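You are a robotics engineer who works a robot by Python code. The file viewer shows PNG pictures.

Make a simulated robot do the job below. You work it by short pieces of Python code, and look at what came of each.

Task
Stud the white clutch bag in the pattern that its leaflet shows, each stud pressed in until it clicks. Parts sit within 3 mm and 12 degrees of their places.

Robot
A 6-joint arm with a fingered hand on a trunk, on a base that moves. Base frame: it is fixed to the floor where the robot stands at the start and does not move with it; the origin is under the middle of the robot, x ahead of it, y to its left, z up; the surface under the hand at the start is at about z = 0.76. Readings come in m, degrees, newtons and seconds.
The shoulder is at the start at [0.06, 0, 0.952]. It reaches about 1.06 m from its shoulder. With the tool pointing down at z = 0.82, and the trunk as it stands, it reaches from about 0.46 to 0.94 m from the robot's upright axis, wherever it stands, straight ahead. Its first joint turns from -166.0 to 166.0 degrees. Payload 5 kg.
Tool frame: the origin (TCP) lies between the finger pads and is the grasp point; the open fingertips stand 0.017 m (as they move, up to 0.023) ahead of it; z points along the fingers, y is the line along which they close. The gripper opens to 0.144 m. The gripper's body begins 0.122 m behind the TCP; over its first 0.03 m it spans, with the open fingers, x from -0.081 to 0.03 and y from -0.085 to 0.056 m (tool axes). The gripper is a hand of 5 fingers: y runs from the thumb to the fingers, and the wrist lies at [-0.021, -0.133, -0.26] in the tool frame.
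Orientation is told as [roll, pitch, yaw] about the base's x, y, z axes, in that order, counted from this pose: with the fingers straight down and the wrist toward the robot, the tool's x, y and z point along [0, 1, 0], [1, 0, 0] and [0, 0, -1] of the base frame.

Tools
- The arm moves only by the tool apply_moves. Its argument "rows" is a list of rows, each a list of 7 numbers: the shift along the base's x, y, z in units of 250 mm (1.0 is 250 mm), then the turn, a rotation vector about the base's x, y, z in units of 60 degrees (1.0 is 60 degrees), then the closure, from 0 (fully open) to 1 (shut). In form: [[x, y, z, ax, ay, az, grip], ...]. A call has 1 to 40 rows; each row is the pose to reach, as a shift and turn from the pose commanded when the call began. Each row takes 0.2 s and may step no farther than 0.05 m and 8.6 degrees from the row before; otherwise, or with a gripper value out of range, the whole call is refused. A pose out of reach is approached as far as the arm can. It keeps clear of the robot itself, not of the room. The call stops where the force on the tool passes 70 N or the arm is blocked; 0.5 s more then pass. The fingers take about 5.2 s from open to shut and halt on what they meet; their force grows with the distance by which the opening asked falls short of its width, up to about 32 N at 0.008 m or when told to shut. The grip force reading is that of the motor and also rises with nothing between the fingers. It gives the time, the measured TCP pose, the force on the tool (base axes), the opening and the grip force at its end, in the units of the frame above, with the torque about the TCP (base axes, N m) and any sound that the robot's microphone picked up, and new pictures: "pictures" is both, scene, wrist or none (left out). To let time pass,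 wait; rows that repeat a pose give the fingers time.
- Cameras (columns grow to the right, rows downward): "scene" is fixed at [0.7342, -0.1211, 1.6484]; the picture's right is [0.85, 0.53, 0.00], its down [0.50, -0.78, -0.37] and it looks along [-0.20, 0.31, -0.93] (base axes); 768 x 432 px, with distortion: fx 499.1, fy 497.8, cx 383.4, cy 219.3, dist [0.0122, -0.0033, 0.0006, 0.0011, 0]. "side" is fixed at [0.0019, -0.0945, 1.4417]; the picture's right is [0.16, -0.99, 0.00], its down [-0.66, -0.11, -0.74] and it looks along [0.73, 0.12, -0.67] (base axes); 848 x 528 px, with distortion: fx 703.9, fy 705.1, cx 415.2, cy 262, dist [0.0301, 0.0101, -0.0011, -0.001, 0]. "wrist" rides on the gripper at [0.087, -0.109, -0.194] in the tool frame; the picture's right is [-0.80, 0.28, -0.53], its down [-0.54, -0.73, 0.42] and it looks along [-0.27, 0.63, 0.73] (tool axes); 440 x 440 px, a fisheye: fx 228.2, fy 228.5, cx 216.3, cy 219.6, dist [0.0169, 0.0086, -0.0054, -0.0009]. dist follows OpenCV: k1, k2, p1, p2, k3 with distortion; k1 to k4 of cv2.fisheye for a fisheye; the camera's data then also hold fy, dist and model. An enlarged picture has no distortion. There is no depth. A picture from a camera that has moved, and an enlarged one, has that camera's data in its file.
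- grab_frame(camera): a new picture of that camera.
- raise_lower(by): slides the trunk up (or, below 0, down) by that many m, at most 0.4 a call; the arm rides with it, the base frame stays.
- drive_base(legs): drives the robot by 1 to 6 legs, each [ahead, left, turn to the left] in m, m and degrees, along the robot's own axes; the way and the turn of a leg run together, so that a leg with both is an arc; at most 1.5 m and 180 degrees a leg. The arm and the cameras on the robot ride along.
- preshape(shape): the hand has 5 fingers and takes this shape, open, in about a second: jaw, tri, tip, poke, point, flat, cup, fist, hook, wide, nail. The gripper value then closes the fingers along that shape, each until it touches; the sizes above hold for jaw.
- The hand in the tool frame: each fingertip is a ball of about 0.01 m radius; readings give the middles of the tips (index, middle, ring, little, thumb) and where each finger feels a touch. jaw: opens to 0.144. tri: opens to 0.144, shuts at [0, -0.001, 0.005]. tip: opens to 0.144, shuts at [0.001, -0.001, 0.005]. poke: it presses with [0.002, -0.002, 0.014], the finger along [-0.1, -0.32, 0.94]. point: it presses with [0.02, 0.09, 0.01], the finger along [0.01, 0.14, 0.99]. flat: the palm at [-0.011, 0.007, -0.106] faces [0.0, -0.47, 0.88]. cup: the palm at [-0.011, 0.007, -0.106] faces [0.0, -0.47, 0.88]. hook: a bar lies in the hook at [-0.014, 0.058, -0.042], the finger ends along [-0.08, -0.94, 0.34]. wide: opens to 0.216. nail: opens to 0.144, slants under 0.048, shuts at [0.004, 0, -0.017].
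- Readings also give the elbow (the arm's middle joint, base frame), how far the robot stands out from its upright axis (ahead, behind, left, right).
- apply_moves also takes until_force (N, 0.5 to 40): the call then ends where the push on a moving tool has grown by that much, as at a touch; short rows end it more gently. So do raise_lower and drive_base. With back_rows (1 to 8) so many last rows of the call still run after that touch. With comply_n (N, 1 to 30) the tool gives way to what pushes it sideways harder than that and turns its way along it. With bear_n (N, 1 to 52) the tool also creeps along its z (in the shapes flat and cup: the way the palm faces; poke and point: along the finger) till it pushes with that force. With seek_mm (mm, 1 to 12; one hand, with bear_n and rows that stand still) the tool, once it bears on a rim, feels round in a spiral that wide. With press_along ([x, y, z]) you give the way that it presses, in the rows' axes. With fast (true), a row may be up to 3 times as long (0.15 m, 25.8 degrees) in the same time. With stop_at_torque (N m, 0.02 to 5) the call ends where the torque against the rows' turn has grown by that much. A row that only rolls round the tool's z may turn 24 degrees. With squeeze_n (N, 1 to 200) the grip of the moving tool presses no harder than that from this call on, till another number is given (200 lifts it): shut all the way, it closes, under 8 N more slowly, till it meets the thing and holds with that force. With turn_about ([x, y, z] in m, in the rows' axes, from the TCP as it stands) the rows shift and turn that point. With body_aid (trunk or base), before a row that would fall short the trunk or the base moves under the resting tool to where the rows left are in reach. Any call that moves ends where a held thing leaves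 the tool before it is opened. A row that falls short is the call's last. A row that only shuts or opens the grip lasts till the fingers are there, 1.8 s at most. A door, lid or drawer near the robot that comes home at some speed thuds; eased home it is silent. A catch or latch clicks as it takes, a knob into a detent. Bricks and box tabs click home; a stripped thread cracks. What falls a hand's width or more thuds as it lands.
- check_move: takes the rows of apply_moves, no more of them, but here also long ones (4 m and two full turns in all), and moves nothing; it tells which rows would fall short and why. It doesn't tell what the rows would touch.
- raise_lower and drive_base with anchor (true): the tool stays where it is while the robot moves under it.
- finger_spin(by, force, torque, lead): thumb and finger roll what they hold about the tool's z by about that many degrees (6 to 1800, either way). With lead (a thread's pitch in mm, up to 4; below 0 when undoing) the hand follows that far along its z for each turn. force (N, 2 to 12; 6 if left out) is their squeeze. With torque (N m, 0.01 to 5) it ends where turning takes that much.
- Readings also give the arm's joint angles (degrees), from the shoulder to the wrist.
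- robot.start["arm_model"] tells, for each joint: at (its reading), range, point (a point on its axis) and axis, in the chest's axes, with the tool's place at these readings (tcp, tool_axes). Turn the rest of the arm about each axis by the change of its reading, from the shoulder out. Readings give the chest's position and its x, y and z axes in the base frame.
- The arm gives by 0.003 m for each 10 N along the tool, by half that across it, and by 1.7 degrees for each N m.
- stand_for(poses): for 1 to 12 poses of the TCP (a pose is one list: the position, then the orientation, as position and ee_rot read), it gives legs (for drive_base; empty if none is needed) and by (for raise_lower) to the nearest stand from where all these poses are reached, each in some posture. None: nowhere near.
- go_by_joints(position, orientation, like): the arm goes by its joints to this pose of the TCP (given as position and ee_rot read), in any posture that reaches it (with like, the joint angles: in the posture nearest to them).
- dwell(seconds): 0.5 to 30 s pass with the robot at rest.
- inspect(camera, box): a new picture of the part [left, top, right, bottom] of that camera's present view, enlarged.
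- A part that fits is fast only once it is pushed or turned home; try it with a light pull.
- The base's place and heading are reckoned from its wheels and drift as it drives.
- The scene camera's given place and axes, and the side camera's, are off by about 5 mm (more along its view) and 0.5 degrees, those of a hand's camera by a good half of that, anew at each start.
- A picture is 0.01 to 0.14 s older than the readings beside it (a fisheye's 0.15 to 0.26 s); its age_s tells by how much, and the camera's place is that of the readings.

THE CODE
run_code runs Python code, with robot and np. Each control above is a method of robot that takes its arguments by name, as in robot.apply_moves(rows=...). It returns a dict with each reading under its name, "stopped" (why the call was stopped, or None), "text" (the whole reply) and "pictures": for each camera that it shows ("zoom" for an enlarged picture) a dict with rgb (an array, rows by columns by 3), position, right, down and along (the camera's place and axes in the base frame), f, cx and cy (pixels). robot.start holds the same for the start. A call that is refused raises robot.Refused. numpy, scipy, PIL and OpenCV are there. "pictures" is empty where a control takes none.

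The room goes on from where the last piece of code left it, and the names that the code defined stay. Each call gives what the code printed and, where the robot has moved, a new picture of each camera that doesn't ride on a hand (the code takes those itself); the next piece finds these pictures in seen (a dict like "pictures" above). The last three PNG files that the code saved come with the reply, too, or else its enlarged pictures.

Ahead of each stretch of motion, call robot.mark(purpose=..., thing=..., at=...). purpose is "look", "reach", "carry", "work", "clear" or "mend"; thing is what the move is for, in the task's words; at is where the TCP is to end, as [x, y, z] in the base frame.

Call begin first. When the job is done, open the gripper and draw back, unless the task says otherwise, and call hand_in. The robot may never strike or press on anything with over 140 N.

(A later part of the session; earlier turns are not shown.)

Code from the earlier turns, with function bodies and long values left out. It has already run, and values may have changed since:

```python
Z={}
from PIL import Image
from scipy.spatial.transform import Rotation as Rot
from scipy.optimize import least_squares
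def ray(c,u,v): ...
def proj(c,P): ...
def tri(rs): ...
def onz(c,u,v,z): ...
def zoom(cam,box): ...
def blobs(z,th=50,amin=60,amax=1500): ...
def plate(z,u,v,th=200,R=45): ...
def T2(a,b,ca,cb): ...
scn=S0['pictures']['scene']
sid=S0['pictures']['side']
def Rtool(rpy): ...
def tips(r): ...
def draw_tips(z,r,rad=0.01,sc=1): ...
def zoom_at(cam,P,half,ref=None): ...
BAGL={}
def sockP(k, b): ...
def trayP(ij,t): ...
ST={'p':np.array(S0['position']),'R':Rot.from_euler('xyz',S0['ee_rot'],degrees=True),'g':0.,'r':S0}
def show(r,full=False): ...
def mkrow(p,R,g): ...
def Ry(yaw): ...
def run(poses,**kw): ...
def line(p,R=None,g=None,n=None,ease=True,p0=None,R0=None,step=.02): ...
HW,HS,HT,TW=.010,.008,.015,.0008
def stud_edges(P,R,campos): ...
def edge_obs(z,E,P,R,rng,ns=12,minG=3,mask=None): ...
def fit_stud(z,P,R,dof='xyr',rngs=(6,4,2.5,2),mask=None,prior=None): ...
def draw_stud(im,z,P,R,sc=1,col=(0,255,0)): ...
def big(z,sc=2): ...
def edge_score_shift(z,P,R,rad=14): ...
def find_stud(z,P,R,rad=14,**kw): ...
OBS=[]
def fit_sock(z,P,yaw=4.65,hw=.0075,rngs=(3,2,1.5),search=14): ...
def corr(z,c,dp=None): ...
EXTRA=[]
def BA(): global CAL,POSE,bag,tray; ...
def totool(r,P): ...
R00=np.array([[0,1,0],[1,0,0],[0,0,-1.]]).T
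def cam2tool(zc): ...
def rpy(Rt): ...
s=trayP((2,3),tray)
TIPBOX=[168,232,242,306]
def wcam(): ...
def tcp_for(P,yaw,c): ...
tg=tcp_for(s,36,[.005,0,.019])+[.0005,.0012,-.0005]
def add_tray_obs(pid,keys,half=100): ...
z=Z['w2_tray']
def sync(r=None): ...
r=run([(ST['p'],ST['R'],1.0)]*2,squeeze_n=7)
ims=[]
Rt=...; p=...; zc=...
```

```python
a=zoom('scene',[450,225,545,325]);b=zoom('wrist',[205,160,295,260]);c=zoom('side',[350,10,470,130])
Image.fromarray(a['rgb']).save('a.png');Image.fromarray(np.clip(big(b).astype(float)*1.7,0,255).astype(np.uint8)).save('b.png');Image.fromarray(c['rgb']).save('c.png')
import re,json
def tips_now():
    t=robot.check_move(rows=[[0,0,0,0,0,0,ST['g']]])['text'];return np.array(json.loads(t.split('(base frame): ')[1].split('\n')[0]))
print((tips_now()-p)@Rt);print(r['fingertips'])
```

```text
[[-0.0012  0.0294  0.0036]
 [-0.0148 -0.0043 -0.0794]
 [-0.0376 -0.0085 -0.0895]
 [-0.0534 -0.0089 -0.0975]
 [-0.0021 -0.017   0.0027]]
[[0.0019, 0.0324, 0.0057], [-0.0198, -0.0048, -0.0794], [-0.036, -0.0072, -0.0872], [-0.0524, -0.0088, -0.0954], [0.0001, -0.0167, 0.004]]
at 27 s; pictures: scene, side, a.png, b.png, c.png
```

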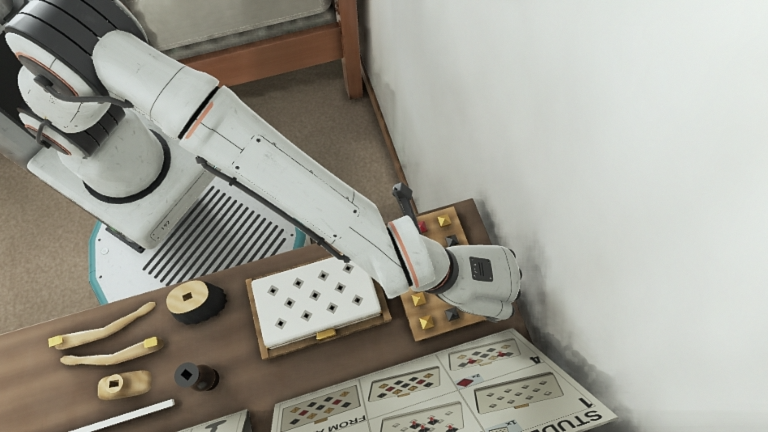

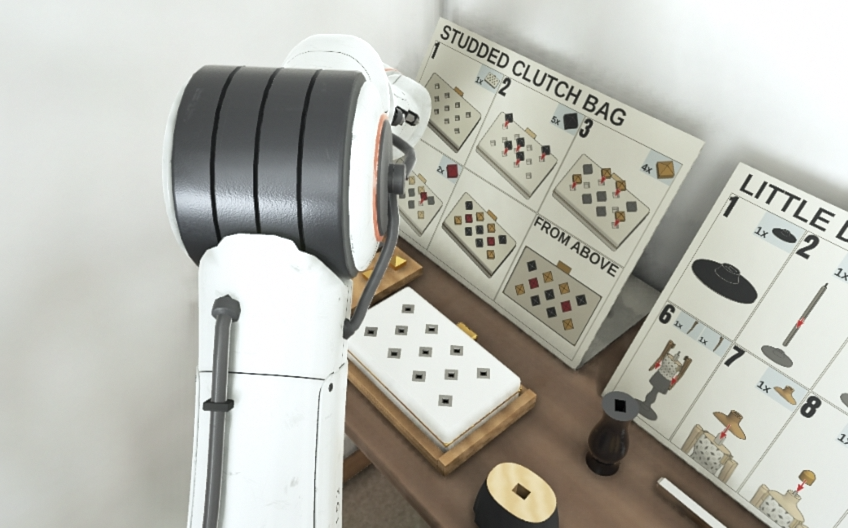

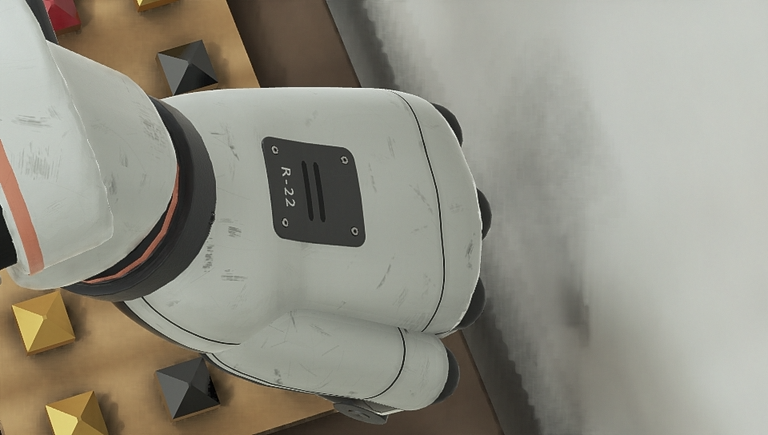

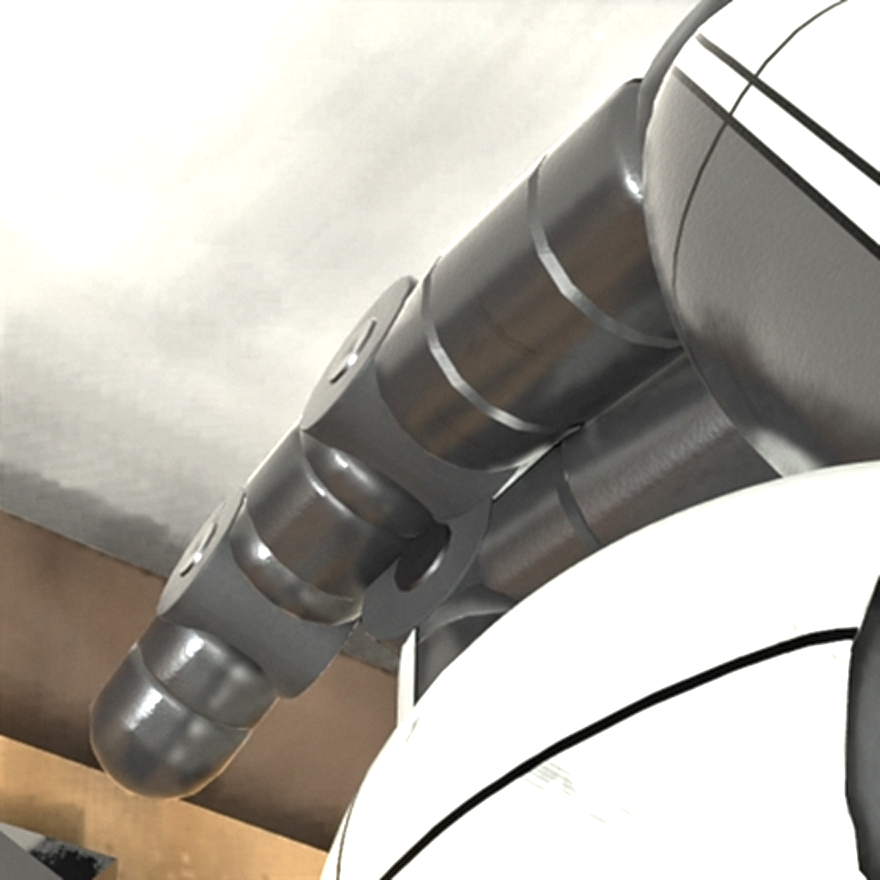

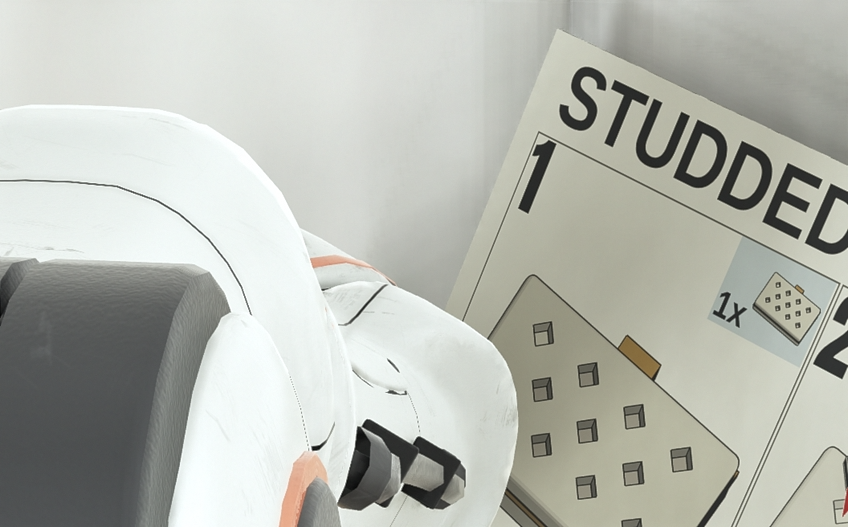

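```python
def check_tray(keys,cam='scene'):
    z=corr(zoom('scene',[370,200,510,345]),CAL['scene'])
    for k in keys:
        P,R,e,n=find_stud(z,trayP(k,tray),Ry(tray[3]),rad=10);print('tray',k,np.round((P-trayP(k,tray))*1000,1),round(R.as_euler('xyz',degrees=True)[2],1),round(e,2),n)
check_tray([(0,4),(1,4),(2,0)])
def view(r,P=None,R=None,name='a.png',gain=1.3):
    zt=zoom('wrist',TIPBOX);zc=corr(zt,CAL['wrist']);p,Rt=cam2tool(zc);print('tool',p,rpy(Rt))
    im=np.clip(big(zc)*gain,0,255).astype(np.uint8);im2=draw_tips(zc,r,rad=.009,sc=2)
    if P is not None: draw_stud(im2,zc,P,R,2)
    Image.fromarray(np.hstack([im,im2])).save(name);return zc
r=run([(ST['p'],ST['R'],1.0)]*4,squeeze_n=16);show(r);print(r['fingertips'])
check_tray([(0,4),(1,4),(2,0)])
zc=view(r,trayP((2,3),tray),Ry(tray[3]))
```

```text
tray (0, 4) [-0.  0.  0.] 49.5 0.06 84
tray (1, 4) [-0.  0.  0.] 49.7 0.06 76
tray (2, 0) [0. 0. 0.] 49.6 0.21 74
t 30.8 p [0.7448, 0.1396, 0.7912] rot [0.1, 0.1, 35.8] F [-3.2, -2.7, 2.1] T [-0.04, 0.02, 0.01] gap 0.0309 gf 4.8 stop None
   idx [0.0005 0.0302 0.0048] thb [ 0.0001 -0.0167  0.004 ]
   > mean force: [-2.96, -2.56, 2.06]
   > touch: [-, -, -, -, [0.0033, -0.011, 0.01]]
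   > joints allow a turn about the tool's z of: [10.0, -70.0]
[[0.0005, 0.0302, 0.0048], [-0.0133, -0.0051, -0.0736], [-0.0361, -0.0088, -0.0851], [-0.052, -0.0102, -0.0927], [0.0001, -0.0167, 0.004]]
tray (0, 4) [-0.  0.  0.] 49.4 0.07 84
tray (1, 4) [-0.  0.  0.] 49.6 0.07 76
tray (2, 0) [0. 0. 0.] 49.5 0.23 75
tool [0.7445 0.1416 0.7897] [ 0.2378  0.077  35.9432]
at 33 s; pictures: scene, side, a.png
```

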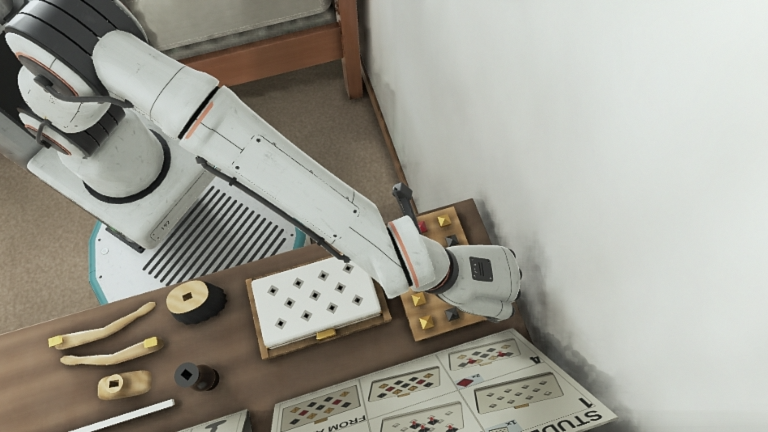

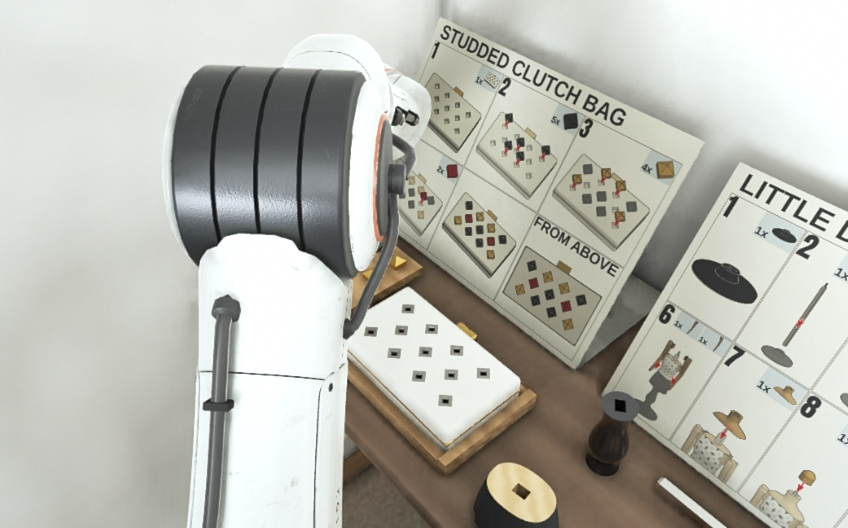

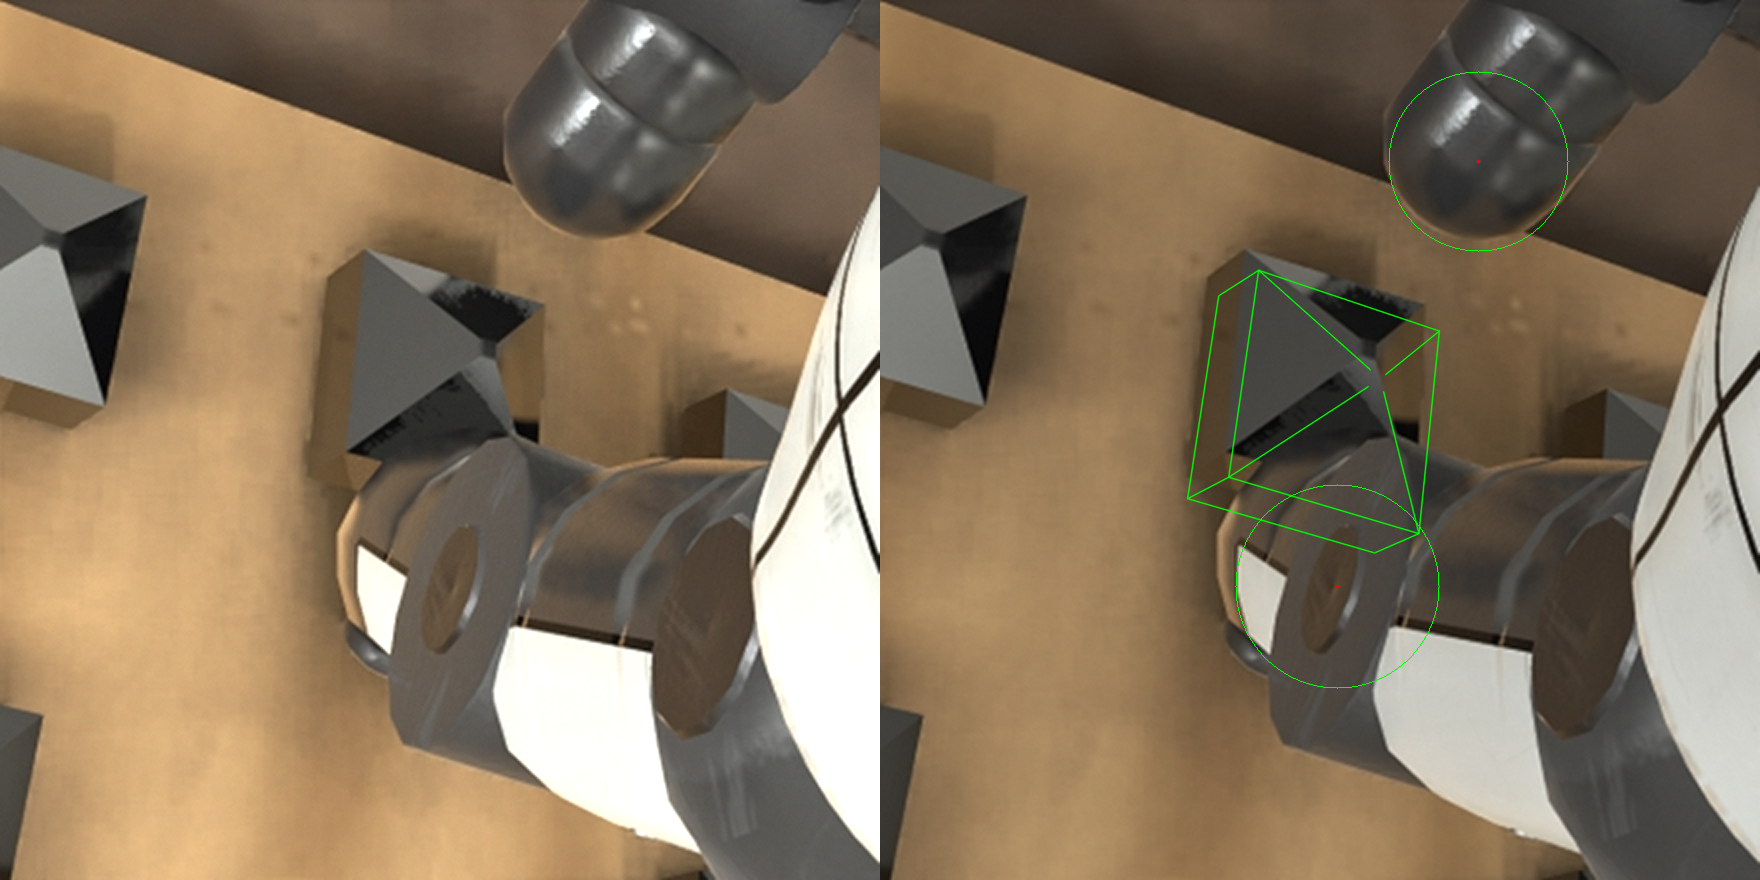

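```python
up=np.array([.722,.122,.83])
robot.mark(purpose='mend',thing='black stud',at=list(up))
p0=ST['p'].copy()
r=run([(p0+[0,0,.001],ST['R'],.72),(p0+[0,0,.003],ST['R'],.72),(p0+[0,0,.01],ST['R'],.72),(p0+[-.002,-.002,.02],Ry(38),.6),(p0+[-.009,-.008,.031],Ry(41),.6),(p0+[-.017,-.015,.038],Ry(43),.6),(up,Ry(44),.6)],squeeze_n=7);show(r)
r=robot.preshape(shape='nail');show(r);ST['g']=0
s=trayP((2,3),tray)
robot.mark(purpose='reach',thing='black stud',at=list(s))
r=run(line(tcp_for(s,44,[.004,0,.04]),Ry(44),.78,n=20));show(r);print(r['fingertips'])
zc=view(r,s,Ry(tray[3]))
Image.fromarray(draw_tips(corr(zoom('wrist',[150,170,310,330]),CAL['wrist']),r,rad=.009,sc=2)).save('b.png')
p,Rt=cam2tool(zc);print((tips_now()-p)@Rt)
```

```text
t 35.0 p [0.7217, 0.1197, 0.8308] rot [-0.1, -0.2, 43.7] F [-0.4, -0.3, -0.1] T [-0.01, -0.06, -0.05] gap 0.0548 gf 0.0 stop None
   idx [-0.0003  0.0389  0.0061] thb [-0.0007 -0.0399  0.0041]
   > joints allow a turn about the tool's z of: [20.0, -80.0]
t 35.9 p [0.7219, 0.1198, 0.8307] rot [0.0, -0.1, 43.7] F [0.6, 0.6, -0.5] T [0.01, 0.0, 0.02] gap 0.131 gf 0.0 stop None
   idx [0.0004 0.0808 0.0043] thb [ 0.001  -0.0823  0.0033]
t 42.5 p [0.7457, 0.1399, 0.8155] rot [0.0, -0.1, 43.7] F [0.3, -0.2, 0.4] T [0.0, -0.02, 0.02] gap 0.0312 gf 0.0 stop None
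   idx [ 0.0039  0.0263 -0.016 ] thb [ 0.0032 -0.0274 -0.0184]
   > joints allow a turn about the tool's z of: [20.0, -60.0]
[[0.0039, 0.0263, -0.016], [-0.0119, -0.0044, -0.067], [-0.0358, -0.0093, -0.0791], [-0.0522, -0.0119, -0.0879], [0.0032, -0.0274, -0.0184]]
tool [0.7453 0.1404 0.8158] [ 0.2839 -0.0435 43.7312]
[[ 0.0034  0.0249 -0.0162]
 [-0.0119 -0.0066 -0.0673]
 [-0.0352 -0.011  -0.0794]
 [-0.0515 -0.0127 -0.0885]
 [ 0.003  -0.0281 -0.0183]]
at 43 s; pictures: scene, side, a.png, b.png
```

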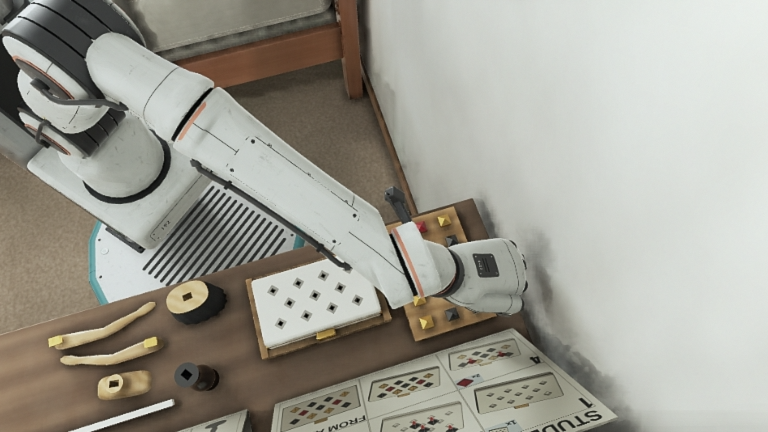

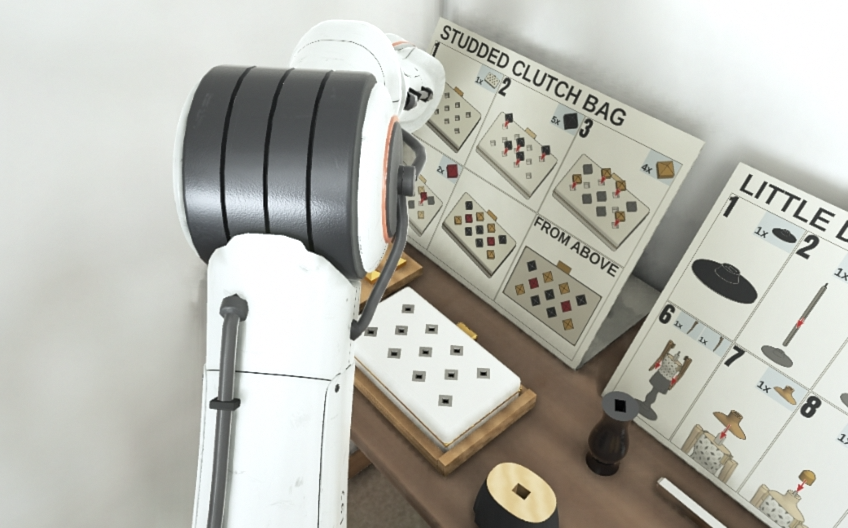

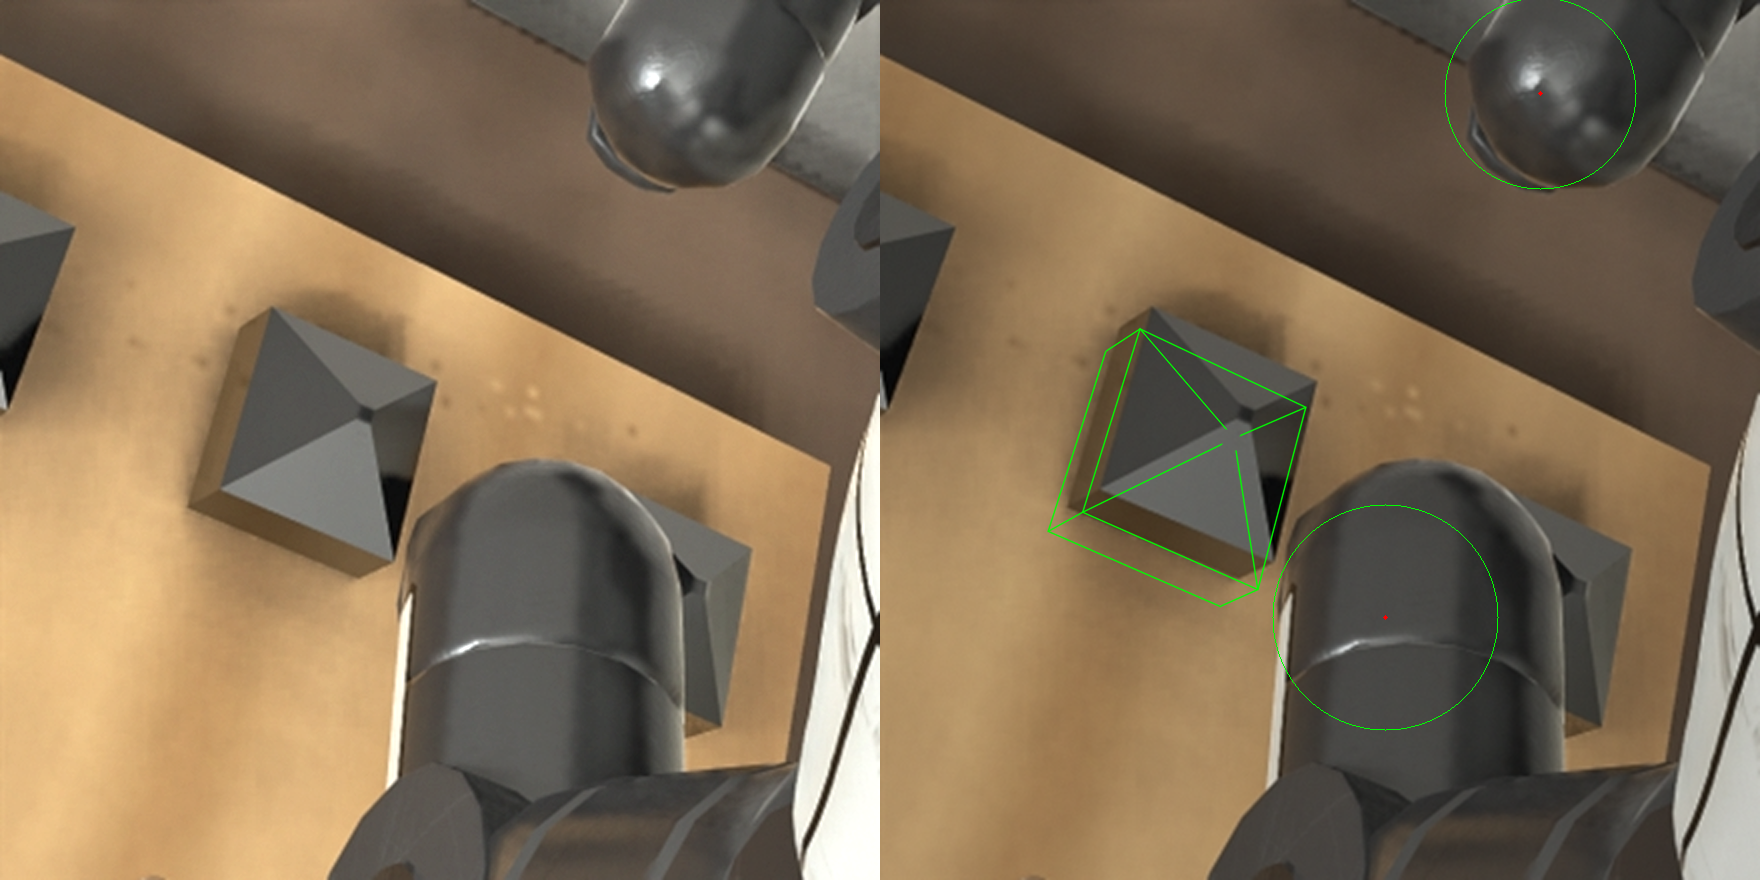

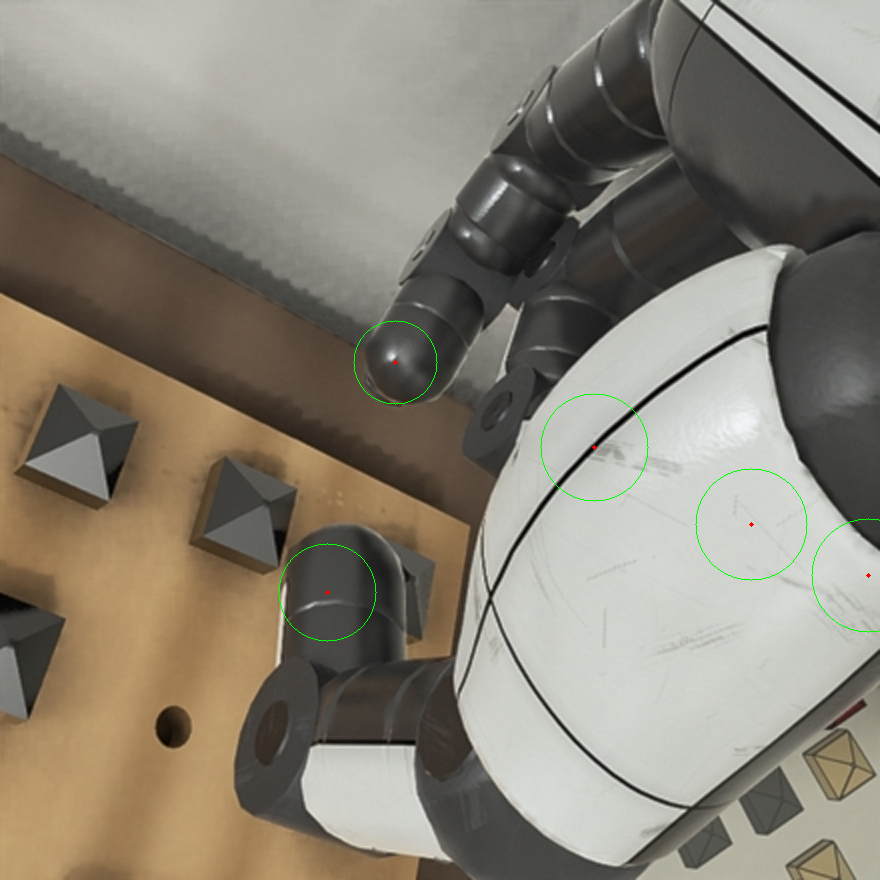

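```python
zb=corr(zoom('wrist',[150,170,310,330]),CAL['wrist']);p,Rt=cam2tool(zb)
def on_toolx(zc,u,v,x):
    o,d=ray(zc,u,v);o=(o-p)@Rt;d=d@Rt;return o+d*(x-o[0])/d[0]
print('thumb IP',on_toolx(zb,272/2,731/2,.0125),'thumb ball',on_toolx(zb,346/2,583/2,.001),'idx DIP',on_toolx(zb,418/2,247/2,.0125),'idx ball',on_toolx(zb,408/2,360/2,.002))
P,R,e,n=find_stud(zb,s,Ry(tray[3]));print(P,P-s,R.as_euler('xyz',degrees=True),e,n)
P2,R2,e,n=find_stud(zb,trayP((2,2),tray),Ry(tray[3]));print(P2-trayP((2,2),tray))
print('cmd-act',ST['p']-p)
```

```text
thumb IP [ 0.0125 -0.0591 -0.0357] thumb ball [ 0.001  -0.0255 -0.0208] idx DIP [ 0.0125  0.0461 -0.0279] idx ball [ 0.002   0.0265 -0.0186]
[0.745  0.1459 0.776 ] [0.0026 0.0019 0.    ] [ 0.     0.    50.756] 0.02037153119541201 113
[0.0012 0.001  0.    ]
cmd-act [-0.0001  0.0007  0.0003]
at 43 s; pictures: 091_zoom.png
```

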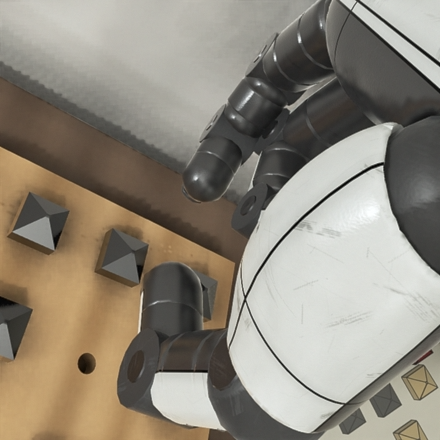

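```python
INTRAY={(0,0):'red',(0,1):'gold',(0,3):'gold',(0,4):'gold',(1,0):'red',(1,1):'red',(1,2):'black',(1,4):'black',(2,0):'gold',(2,1):'black',(2,2):'black',(2,4):'black'}
FILLED={}
def hidden(zc,P):
    # is the point behind the hand (rough capsules in the tool frame)?
    p,Rt=cam2tool(zc);o=(zc['position']-p)@Rt;q=(P-p)@Rt
    caps=[((.002,-.018,-.019),(.002,-.057,-.036),.014),((.002,-.057,-.036),(0,-.055,-.075),.015),((0,-.055,-.08),(0,-.04,-.13),.027),((.003,.018,-.018),(.003,.05,-.03),.012),((.003,.05,-.03),(.005,.06,-.09),.013),((-.03,.02,-.06),(-.03,-.05,-.15),.03)]
    S=o+(q-o)*np.linspace(0,.98,80)[:,None]
    for a,b,rr in caps:
        a,b=np.array(a),np.array(b);t=np.clip((S-a)@(b-a)/((b-a)@(b-a)),0,1)
        if np.linalg.norm(S-a-t[:,None]*(b-a),axis=1).min()<rr+.005:return True
    return False
def locate(where,skip=(),verbose=True,held=False):
    w=wcam()
    if where=='tray': feats=[('stud',k,trayP(k,tray),tray[3]) for k in INTRAY if k not in skip]
    else: feats=[('stud' if k in FILLED else 'sock',k,sockP(k,bag),bag[3]-45) for k in BAGL if k not in skip]
    wc=corr(w,CAL['wrist']);feats=[f for f in feats if not hidden(wc,f[2])]
    z=zoom_at('wrist',np.mean([f[2] for f in feats],0),95,w);zc=corr(z,CAL['wrist']);O=[];dp=np.zeros(6)
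    for it in range(2):
        O=[];zc=corr(z,CAL['wrist'],dp)
        for kind,k,P0,yw in feats:
            uv=proj(zc,P0)
            if not(25<uv[0]<415 and 25<uv[1]<415):continue
            try:
                if kind=='stud': P,R,e,n=find_stud(zc,P0,Ry(yw),rad=7 if it==0 else 2);h=np.array([0,0,HS])
                else: P,e,n=fit_sock(zc,P0,yw,search=7 if it==0 else 0);h=0
            except Exception: continue
            if e<.35 and n>=(35 if kind=='stud' else 14): O.append((kind,k,P0+h,proj(zc,P+h)))
        X=np.array([o[2] for o in O]);U=np.array([o[3] for o in O])
        f=least_squares(lambda d:np.r_[((proj(corr(z,CAL['wrist'],d),X)-U)/.2).ravel(),d/[1.2,1.2,1.2,.15,.15,.15]],dp,loss='soft_l1');dp=f.x
    zc=corr(z,CAL['wrist'],dp);p,Rt=cam2tool(zc)
    if verbose: print('locate',len(O),'res',round(abs(f.fun[:-6]).max()*.2,2),'dp',np.round(dp,2),'tool',p,np.round(rpy(Rt),2),'cmd-act',np.round((ST['p']-p)*1000,1))
    LOC.update(z=z,zc=zc,O=O,dp=dp,p=p,Rt=Rt);return p,Rt
LOC={}
def lzoom(box):
    z=zoom('wrist',box);z.update({k:LOC['zc'][k] for k in('position','right','down','along')});return z
p,Rt=locate('tray')
TIPBOX=[178,228,252,302]
P,R,e,n=find_stud(lzoom(TIPBOX),s,Ry(tray[3]),rad=20);print(P-s,R.as_euler('xyz',degrees=True),e,n)
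PC=np.array([.003,0,0])
off=ST['p']-p
tg=tcp_for((P+s)/2,50,PC+[0,0,.001])+off
r=run(line(tg,Ry(50.2),n=5));show(r)
r=run(line(tg-[0,0,.012],n=12,ease=False),until_force=2);show(r)
p,Rt=locate('tray')
def view(r,P=None,R=None,name='a.png',gain=1.3):
    zc=lzoom(TIPBOX)
    im=np.clip(big(zc)*gain,0,255).astype(np.uint8);im2=im.copy()
    if P is not None: draw_stud(im2,zc,P,R,2)
    Image.fromarray(np.hstack([im,im2])).save(name);return zc
zc=view(r,P,R)
```

```text
locate 9 res 0.12 dp [-0.97 -0.7  -0.15 -0.05  0.03 -0.03] tool [0.7443 0.1394 0.8155] [ 0.26  0.01 43.7 ] cmd-act [0.9 1.6 0.5]
[0.0014 0.0008 0.    ] [ 0.      0.     50.7015] 0.24247292083869776 137
t 44.0 p [0.7459, 0.1424, 0.7777] rot [-0.1, 0.2, 50.0] F [-0.3, 0.4, 0.0] T [0.0, -0.03, -0.01] gap 0.0312 gf 0.2 stop None
   idx [ 0.0039  0.0263 -0.016 ] thb [ 0.0032 -0.0274 -0.0184]
   > joints allow a turn about the tool's z of: [20.0, -60.0]
t 46.9 p [0.7459, 0.1422, 0.7686] rot [-0.1, 0.2, 50.0] F [-0.7, 0.1, 1.7] T [0.06, -0.01, 0.02] gap 0.0319 gf 0.1 stop stopped in row 12: the force on the tool changed by as much as was asked; the commanded pose now lies on the row's line, as far along as the tool got
   idx [ 0.0039  0.0263 -0.016 ] thb [ 0.0032 -0.0274 -0.0184]
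   > touch: [[0.0085, 0.0202, -0.0061], -, -, -, -]
   > joints allow a turn about the tool's z of: [20.0, -60.0]
   > stopped in row 12: the force on the tool changed by as much as was asked; the commanded pose now lies on the row's line, as far along as the tool got
locate 9 res 0.13 dp [ 0.47 -1.51 -0.39  0.   -0.05 -0.1 ] tool [0.7461 0.1428 0.7675] [ 0.09  0.1  50.01] cmd-act [-0.7  1.7  0.3]
at 47 s; pictures: scene, side, a.png
```

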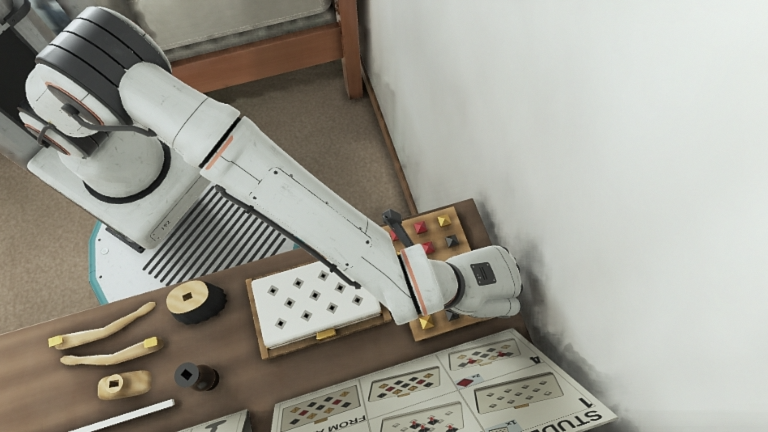

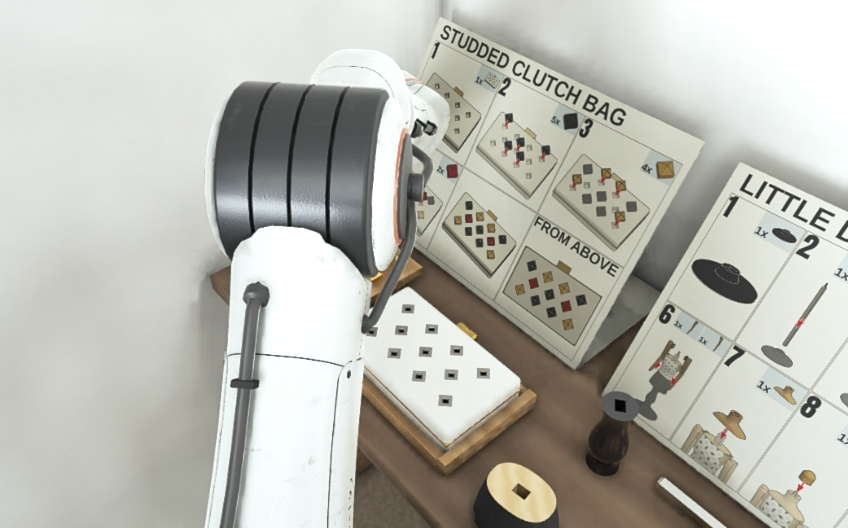

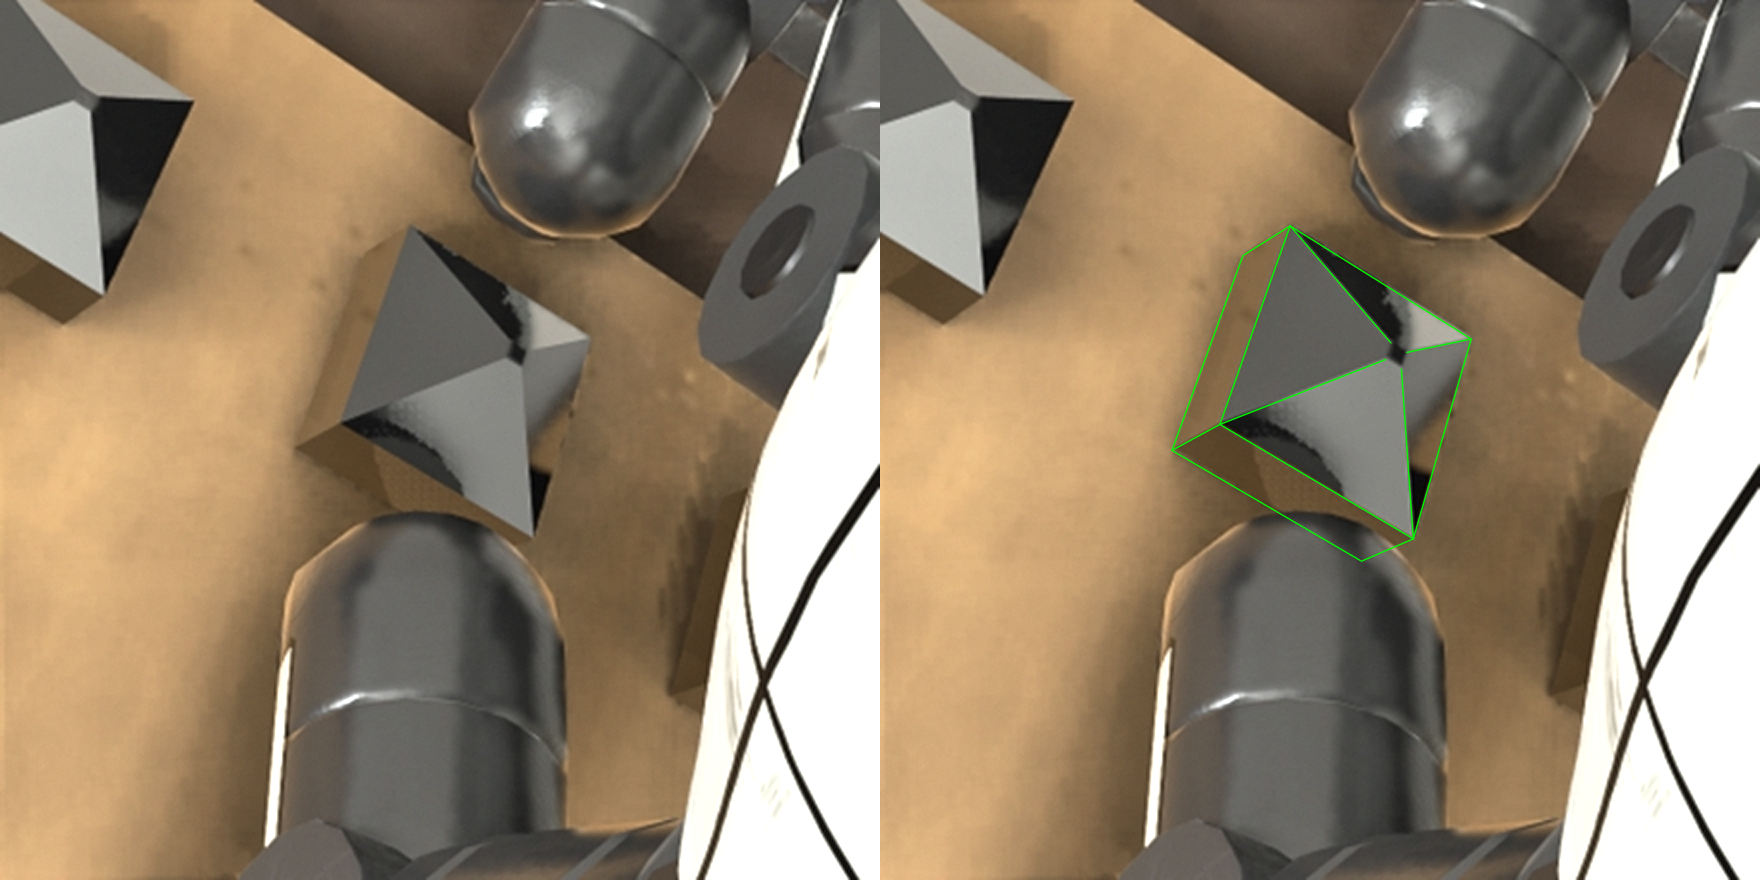

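```python
def run(poses,**kw):
    rows=[mkrow(*q) for q in poses];pts=np.array([ST['p']]+[q[0] for q in poses])
    r=robot.apply_moves(rows=rows,**kw)
    ST['p']=np.array(poses[-1][0],float);ST['R']=poses[-1][1];ST['g']=poses[-1][2];ST['r']=r
    if r['stopped'] or 'bear_n' in kw or 'comply_n' in kw: ST['p'][2]=r['position'][2]
    return r
ST['p']=LOC['p'].copy();ST['R']=Ry(50)
q=ST['p']+[0,0,.0015]
r=run([(q,ST['R'],1.0)]*3,squeeze_n=12);show(r)
p,Rt=locate('tray')
zc=lzoom(TIPBOX);P,R,e,n=find_stud(zc,s,Ry(tray[3]),rad=20);print(P-s,R.as_euler('xyz',degrees=True),e,n,'in tool',(P-p)@Rt)
zc=view(r,P,R)
```

```text
t 48.0 p [0.7453, 0.1422, 0.7699] rot [-0.1, 0.2, 50.0] F [0.2, -0.3, 0.9] T [-0.01, -0.02, 0.02] gap 0.0138 gf 10.4 stop None
   idx [ 0.0045  0.0166 -0.0149] thb [ 0.0035 -0.0211 -0.0173]
   > mean force: [0.16, 0.14, 0.61]
   > touch: [[0.0042, 0.0072, -0.0124], -, -, -, [0.0031, -0.0112, -0.0123]]
   > joints allow a turn about the tool's z of: [20.0, -60.0]
locate 9 res 0.08 dp [ 0.08 -0.06 -0.79  0.04 -0.   -0.08] tool [0.746  0.1427 0.7691] [ 0.03  0.11 50.02] cmd-act [ 0.2  0.1 -0.1]
[0.001  0.0005 0.    ] [ 0.      0.     51.3621] 0.2018074156700081 101 in tool [ 0.0031 -0.0004 -0.007 ]
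at 48 s; pictures: scene, side, a.png
```

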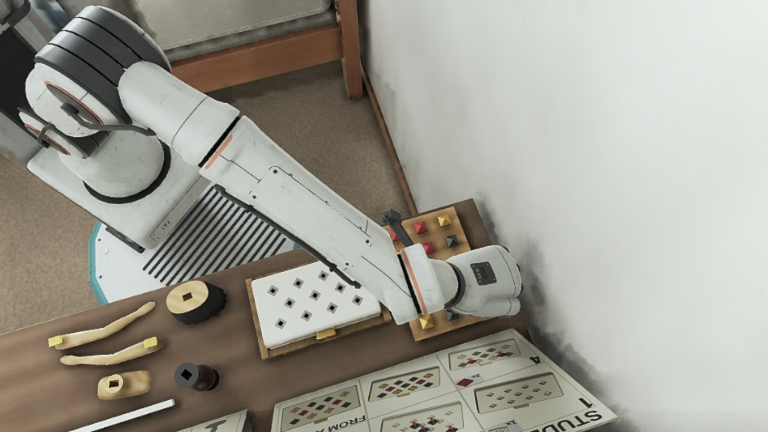

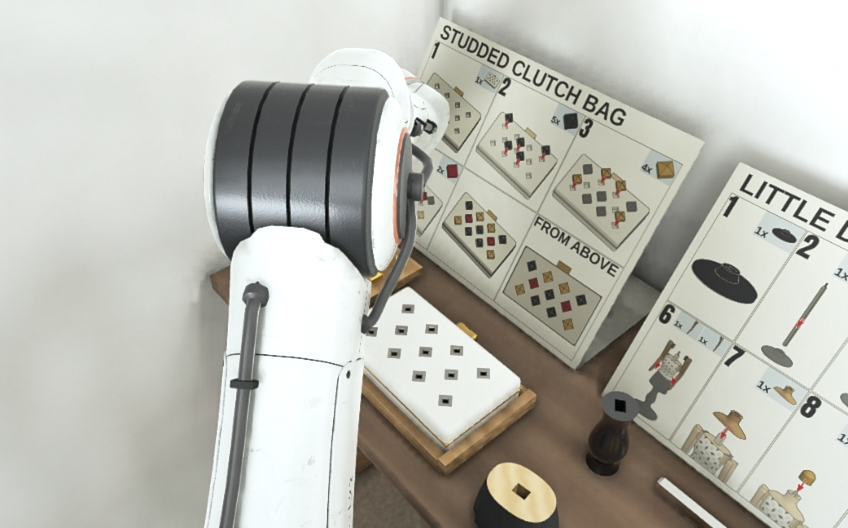

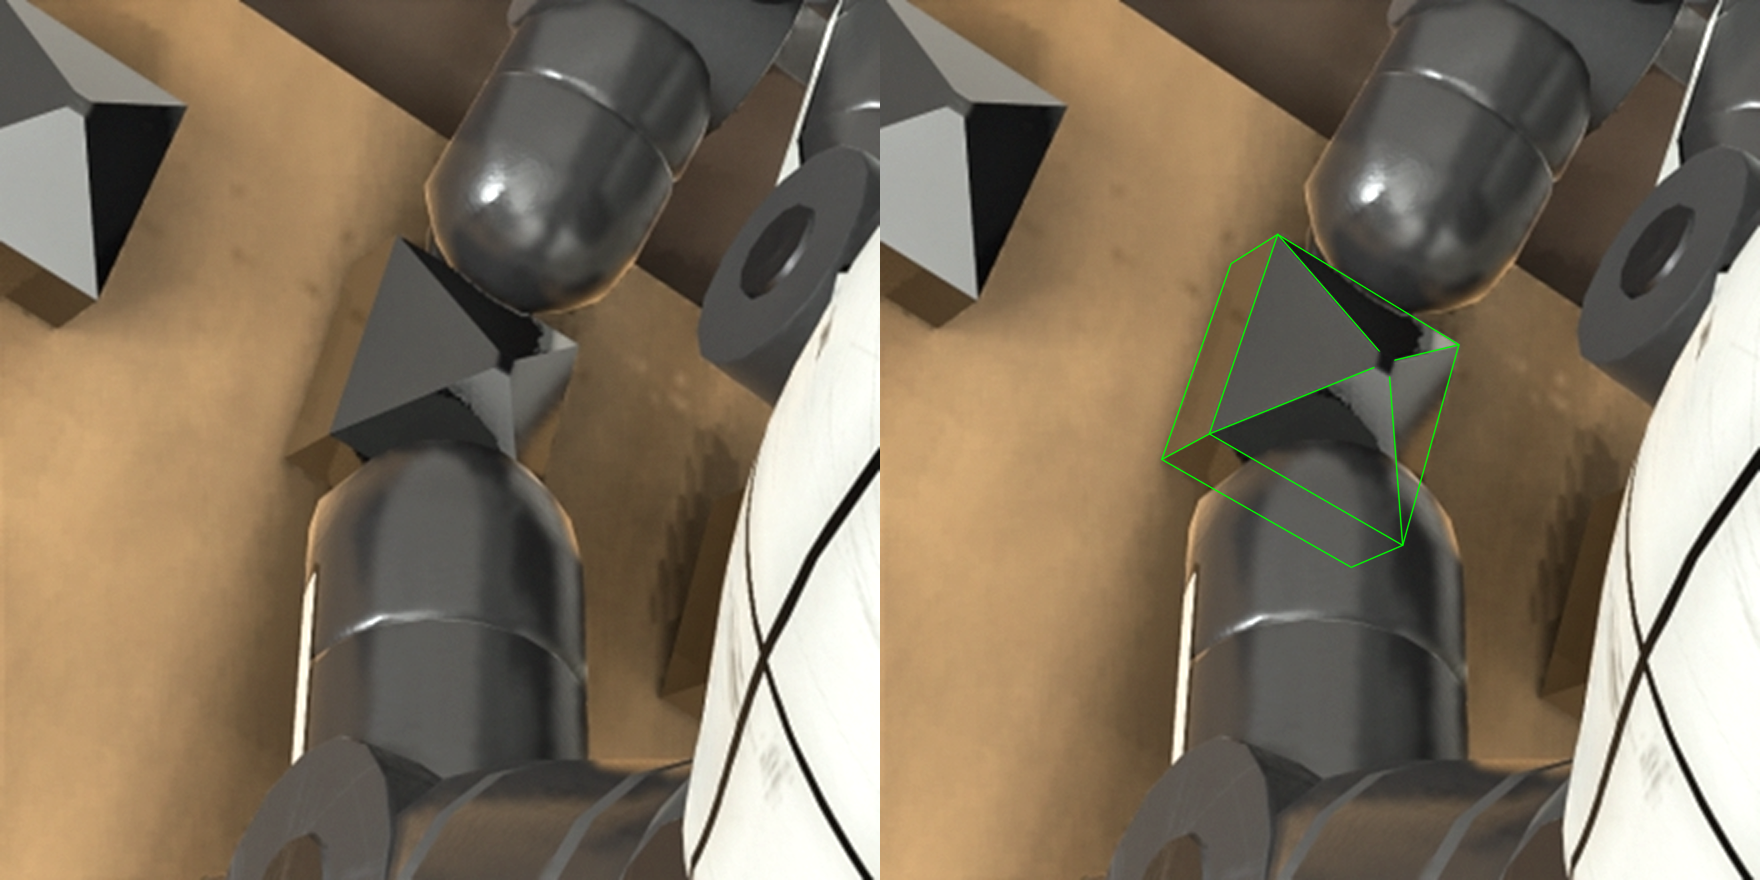

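```python
from scipy.interpolate import PchipInterpolator
def sm(s): s=np.clip(s,0,1);return s*s*(3-2*s)
def carry_path(p1,R1,n=None,g=1.0,top=.848):
    p0,R0=ST['p'].copy(),ST['R'];d=np.linalg.norm((p1-p0)[:2])
    out=[(p0+[0,0,h],R0,g) for h in(.003,.010,.019,.031)]
    n=n or int(max(9,np.ceil(d/.021)))
    rv=(R1*R0.inv()).as_rotvec()
    zf=PchipInterpolator([0,.22,.45,.75,1],[p0[2]+.031,top-.016,top,top-.003,p1[2]])
    for i in range(1,n+1):
        t=i/n;s_=sm(t);q=p0+(p1-p0)*s_;q[2]=zf(t);out.append((q,Rot.from_rotvec(rv*s_)*R0,g))
    return out
HELD={'c':(P-p)@Rt,'R':Rot.from_matrix(Rt.T@R.as_matrix())}
def pose_for(Ps,yaw):
    Rt=Ry(yaw).as_matrix()@HELD['R'].as_matrix().T
    return np.asarray(Ps)-Rt@HELD['c'],Rot.from_matrix(Rt@R00.T)
SY=bag[3]-45
k='F0';tp,tR=pose_for(sockP(k,bag)+[0,0,.022],SY)
robot.mark(purpose='carry',thing='black stud',at=list(tp-[0,0,.022]))
r=run(carry_path(tp,tR));show(r)
p,Rt=locate('bag',skip=[k])
zc=lzoom(TIPBOX);P=p+Rt@HELD['c'];R=Rot.from_matrix(Rt@HELD['R'].as_matrix())
zc=view(r,P,R)
zs=corr(zoom_at('side',P,30,sid),CAL['side']);zn=corr(zoom_at('scene',P,30,scn),CAL['scene'])
Image.fromarray(draw_stud(zs['rgb'].copy(),zs,P,R)).save('b.png');Image.fromarray(draw_stud(zn['rgb'].copy(),zn,P,R)).save('c.png')
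```

```text
t 51.3 p [0.5978, 0.0064, 0.8276] rot [-0.1, 0.3, 3.3] F [0.7, -0.9, 0.2] T [-0.02, 0.02, -0.01] gap 0.0119 gf 11.8 stop None
   idx [ 0.0055  0.0143 -0.0164] thb [ 0.0024 -0.0197 -0.0184]
   > touch: [[0.0001, 0.0085, -0.0074], -, -, -, [-0.0009, -0.0123, -0.0074]]
   > joints allow a turn about the tool's z of: [0.0, 0.0]
locate 7 res 0.13 dp [ 0.47  1.05  3.26  0.06 -0.01  0.1 ] tool [0.5992 0.0103 0.8297] [0.24 0.26 3.43] cmd-act [-0.6 -2.7 -2.4]
at 51 s; pictures: scene, side, a.png, b.png, c.png
```

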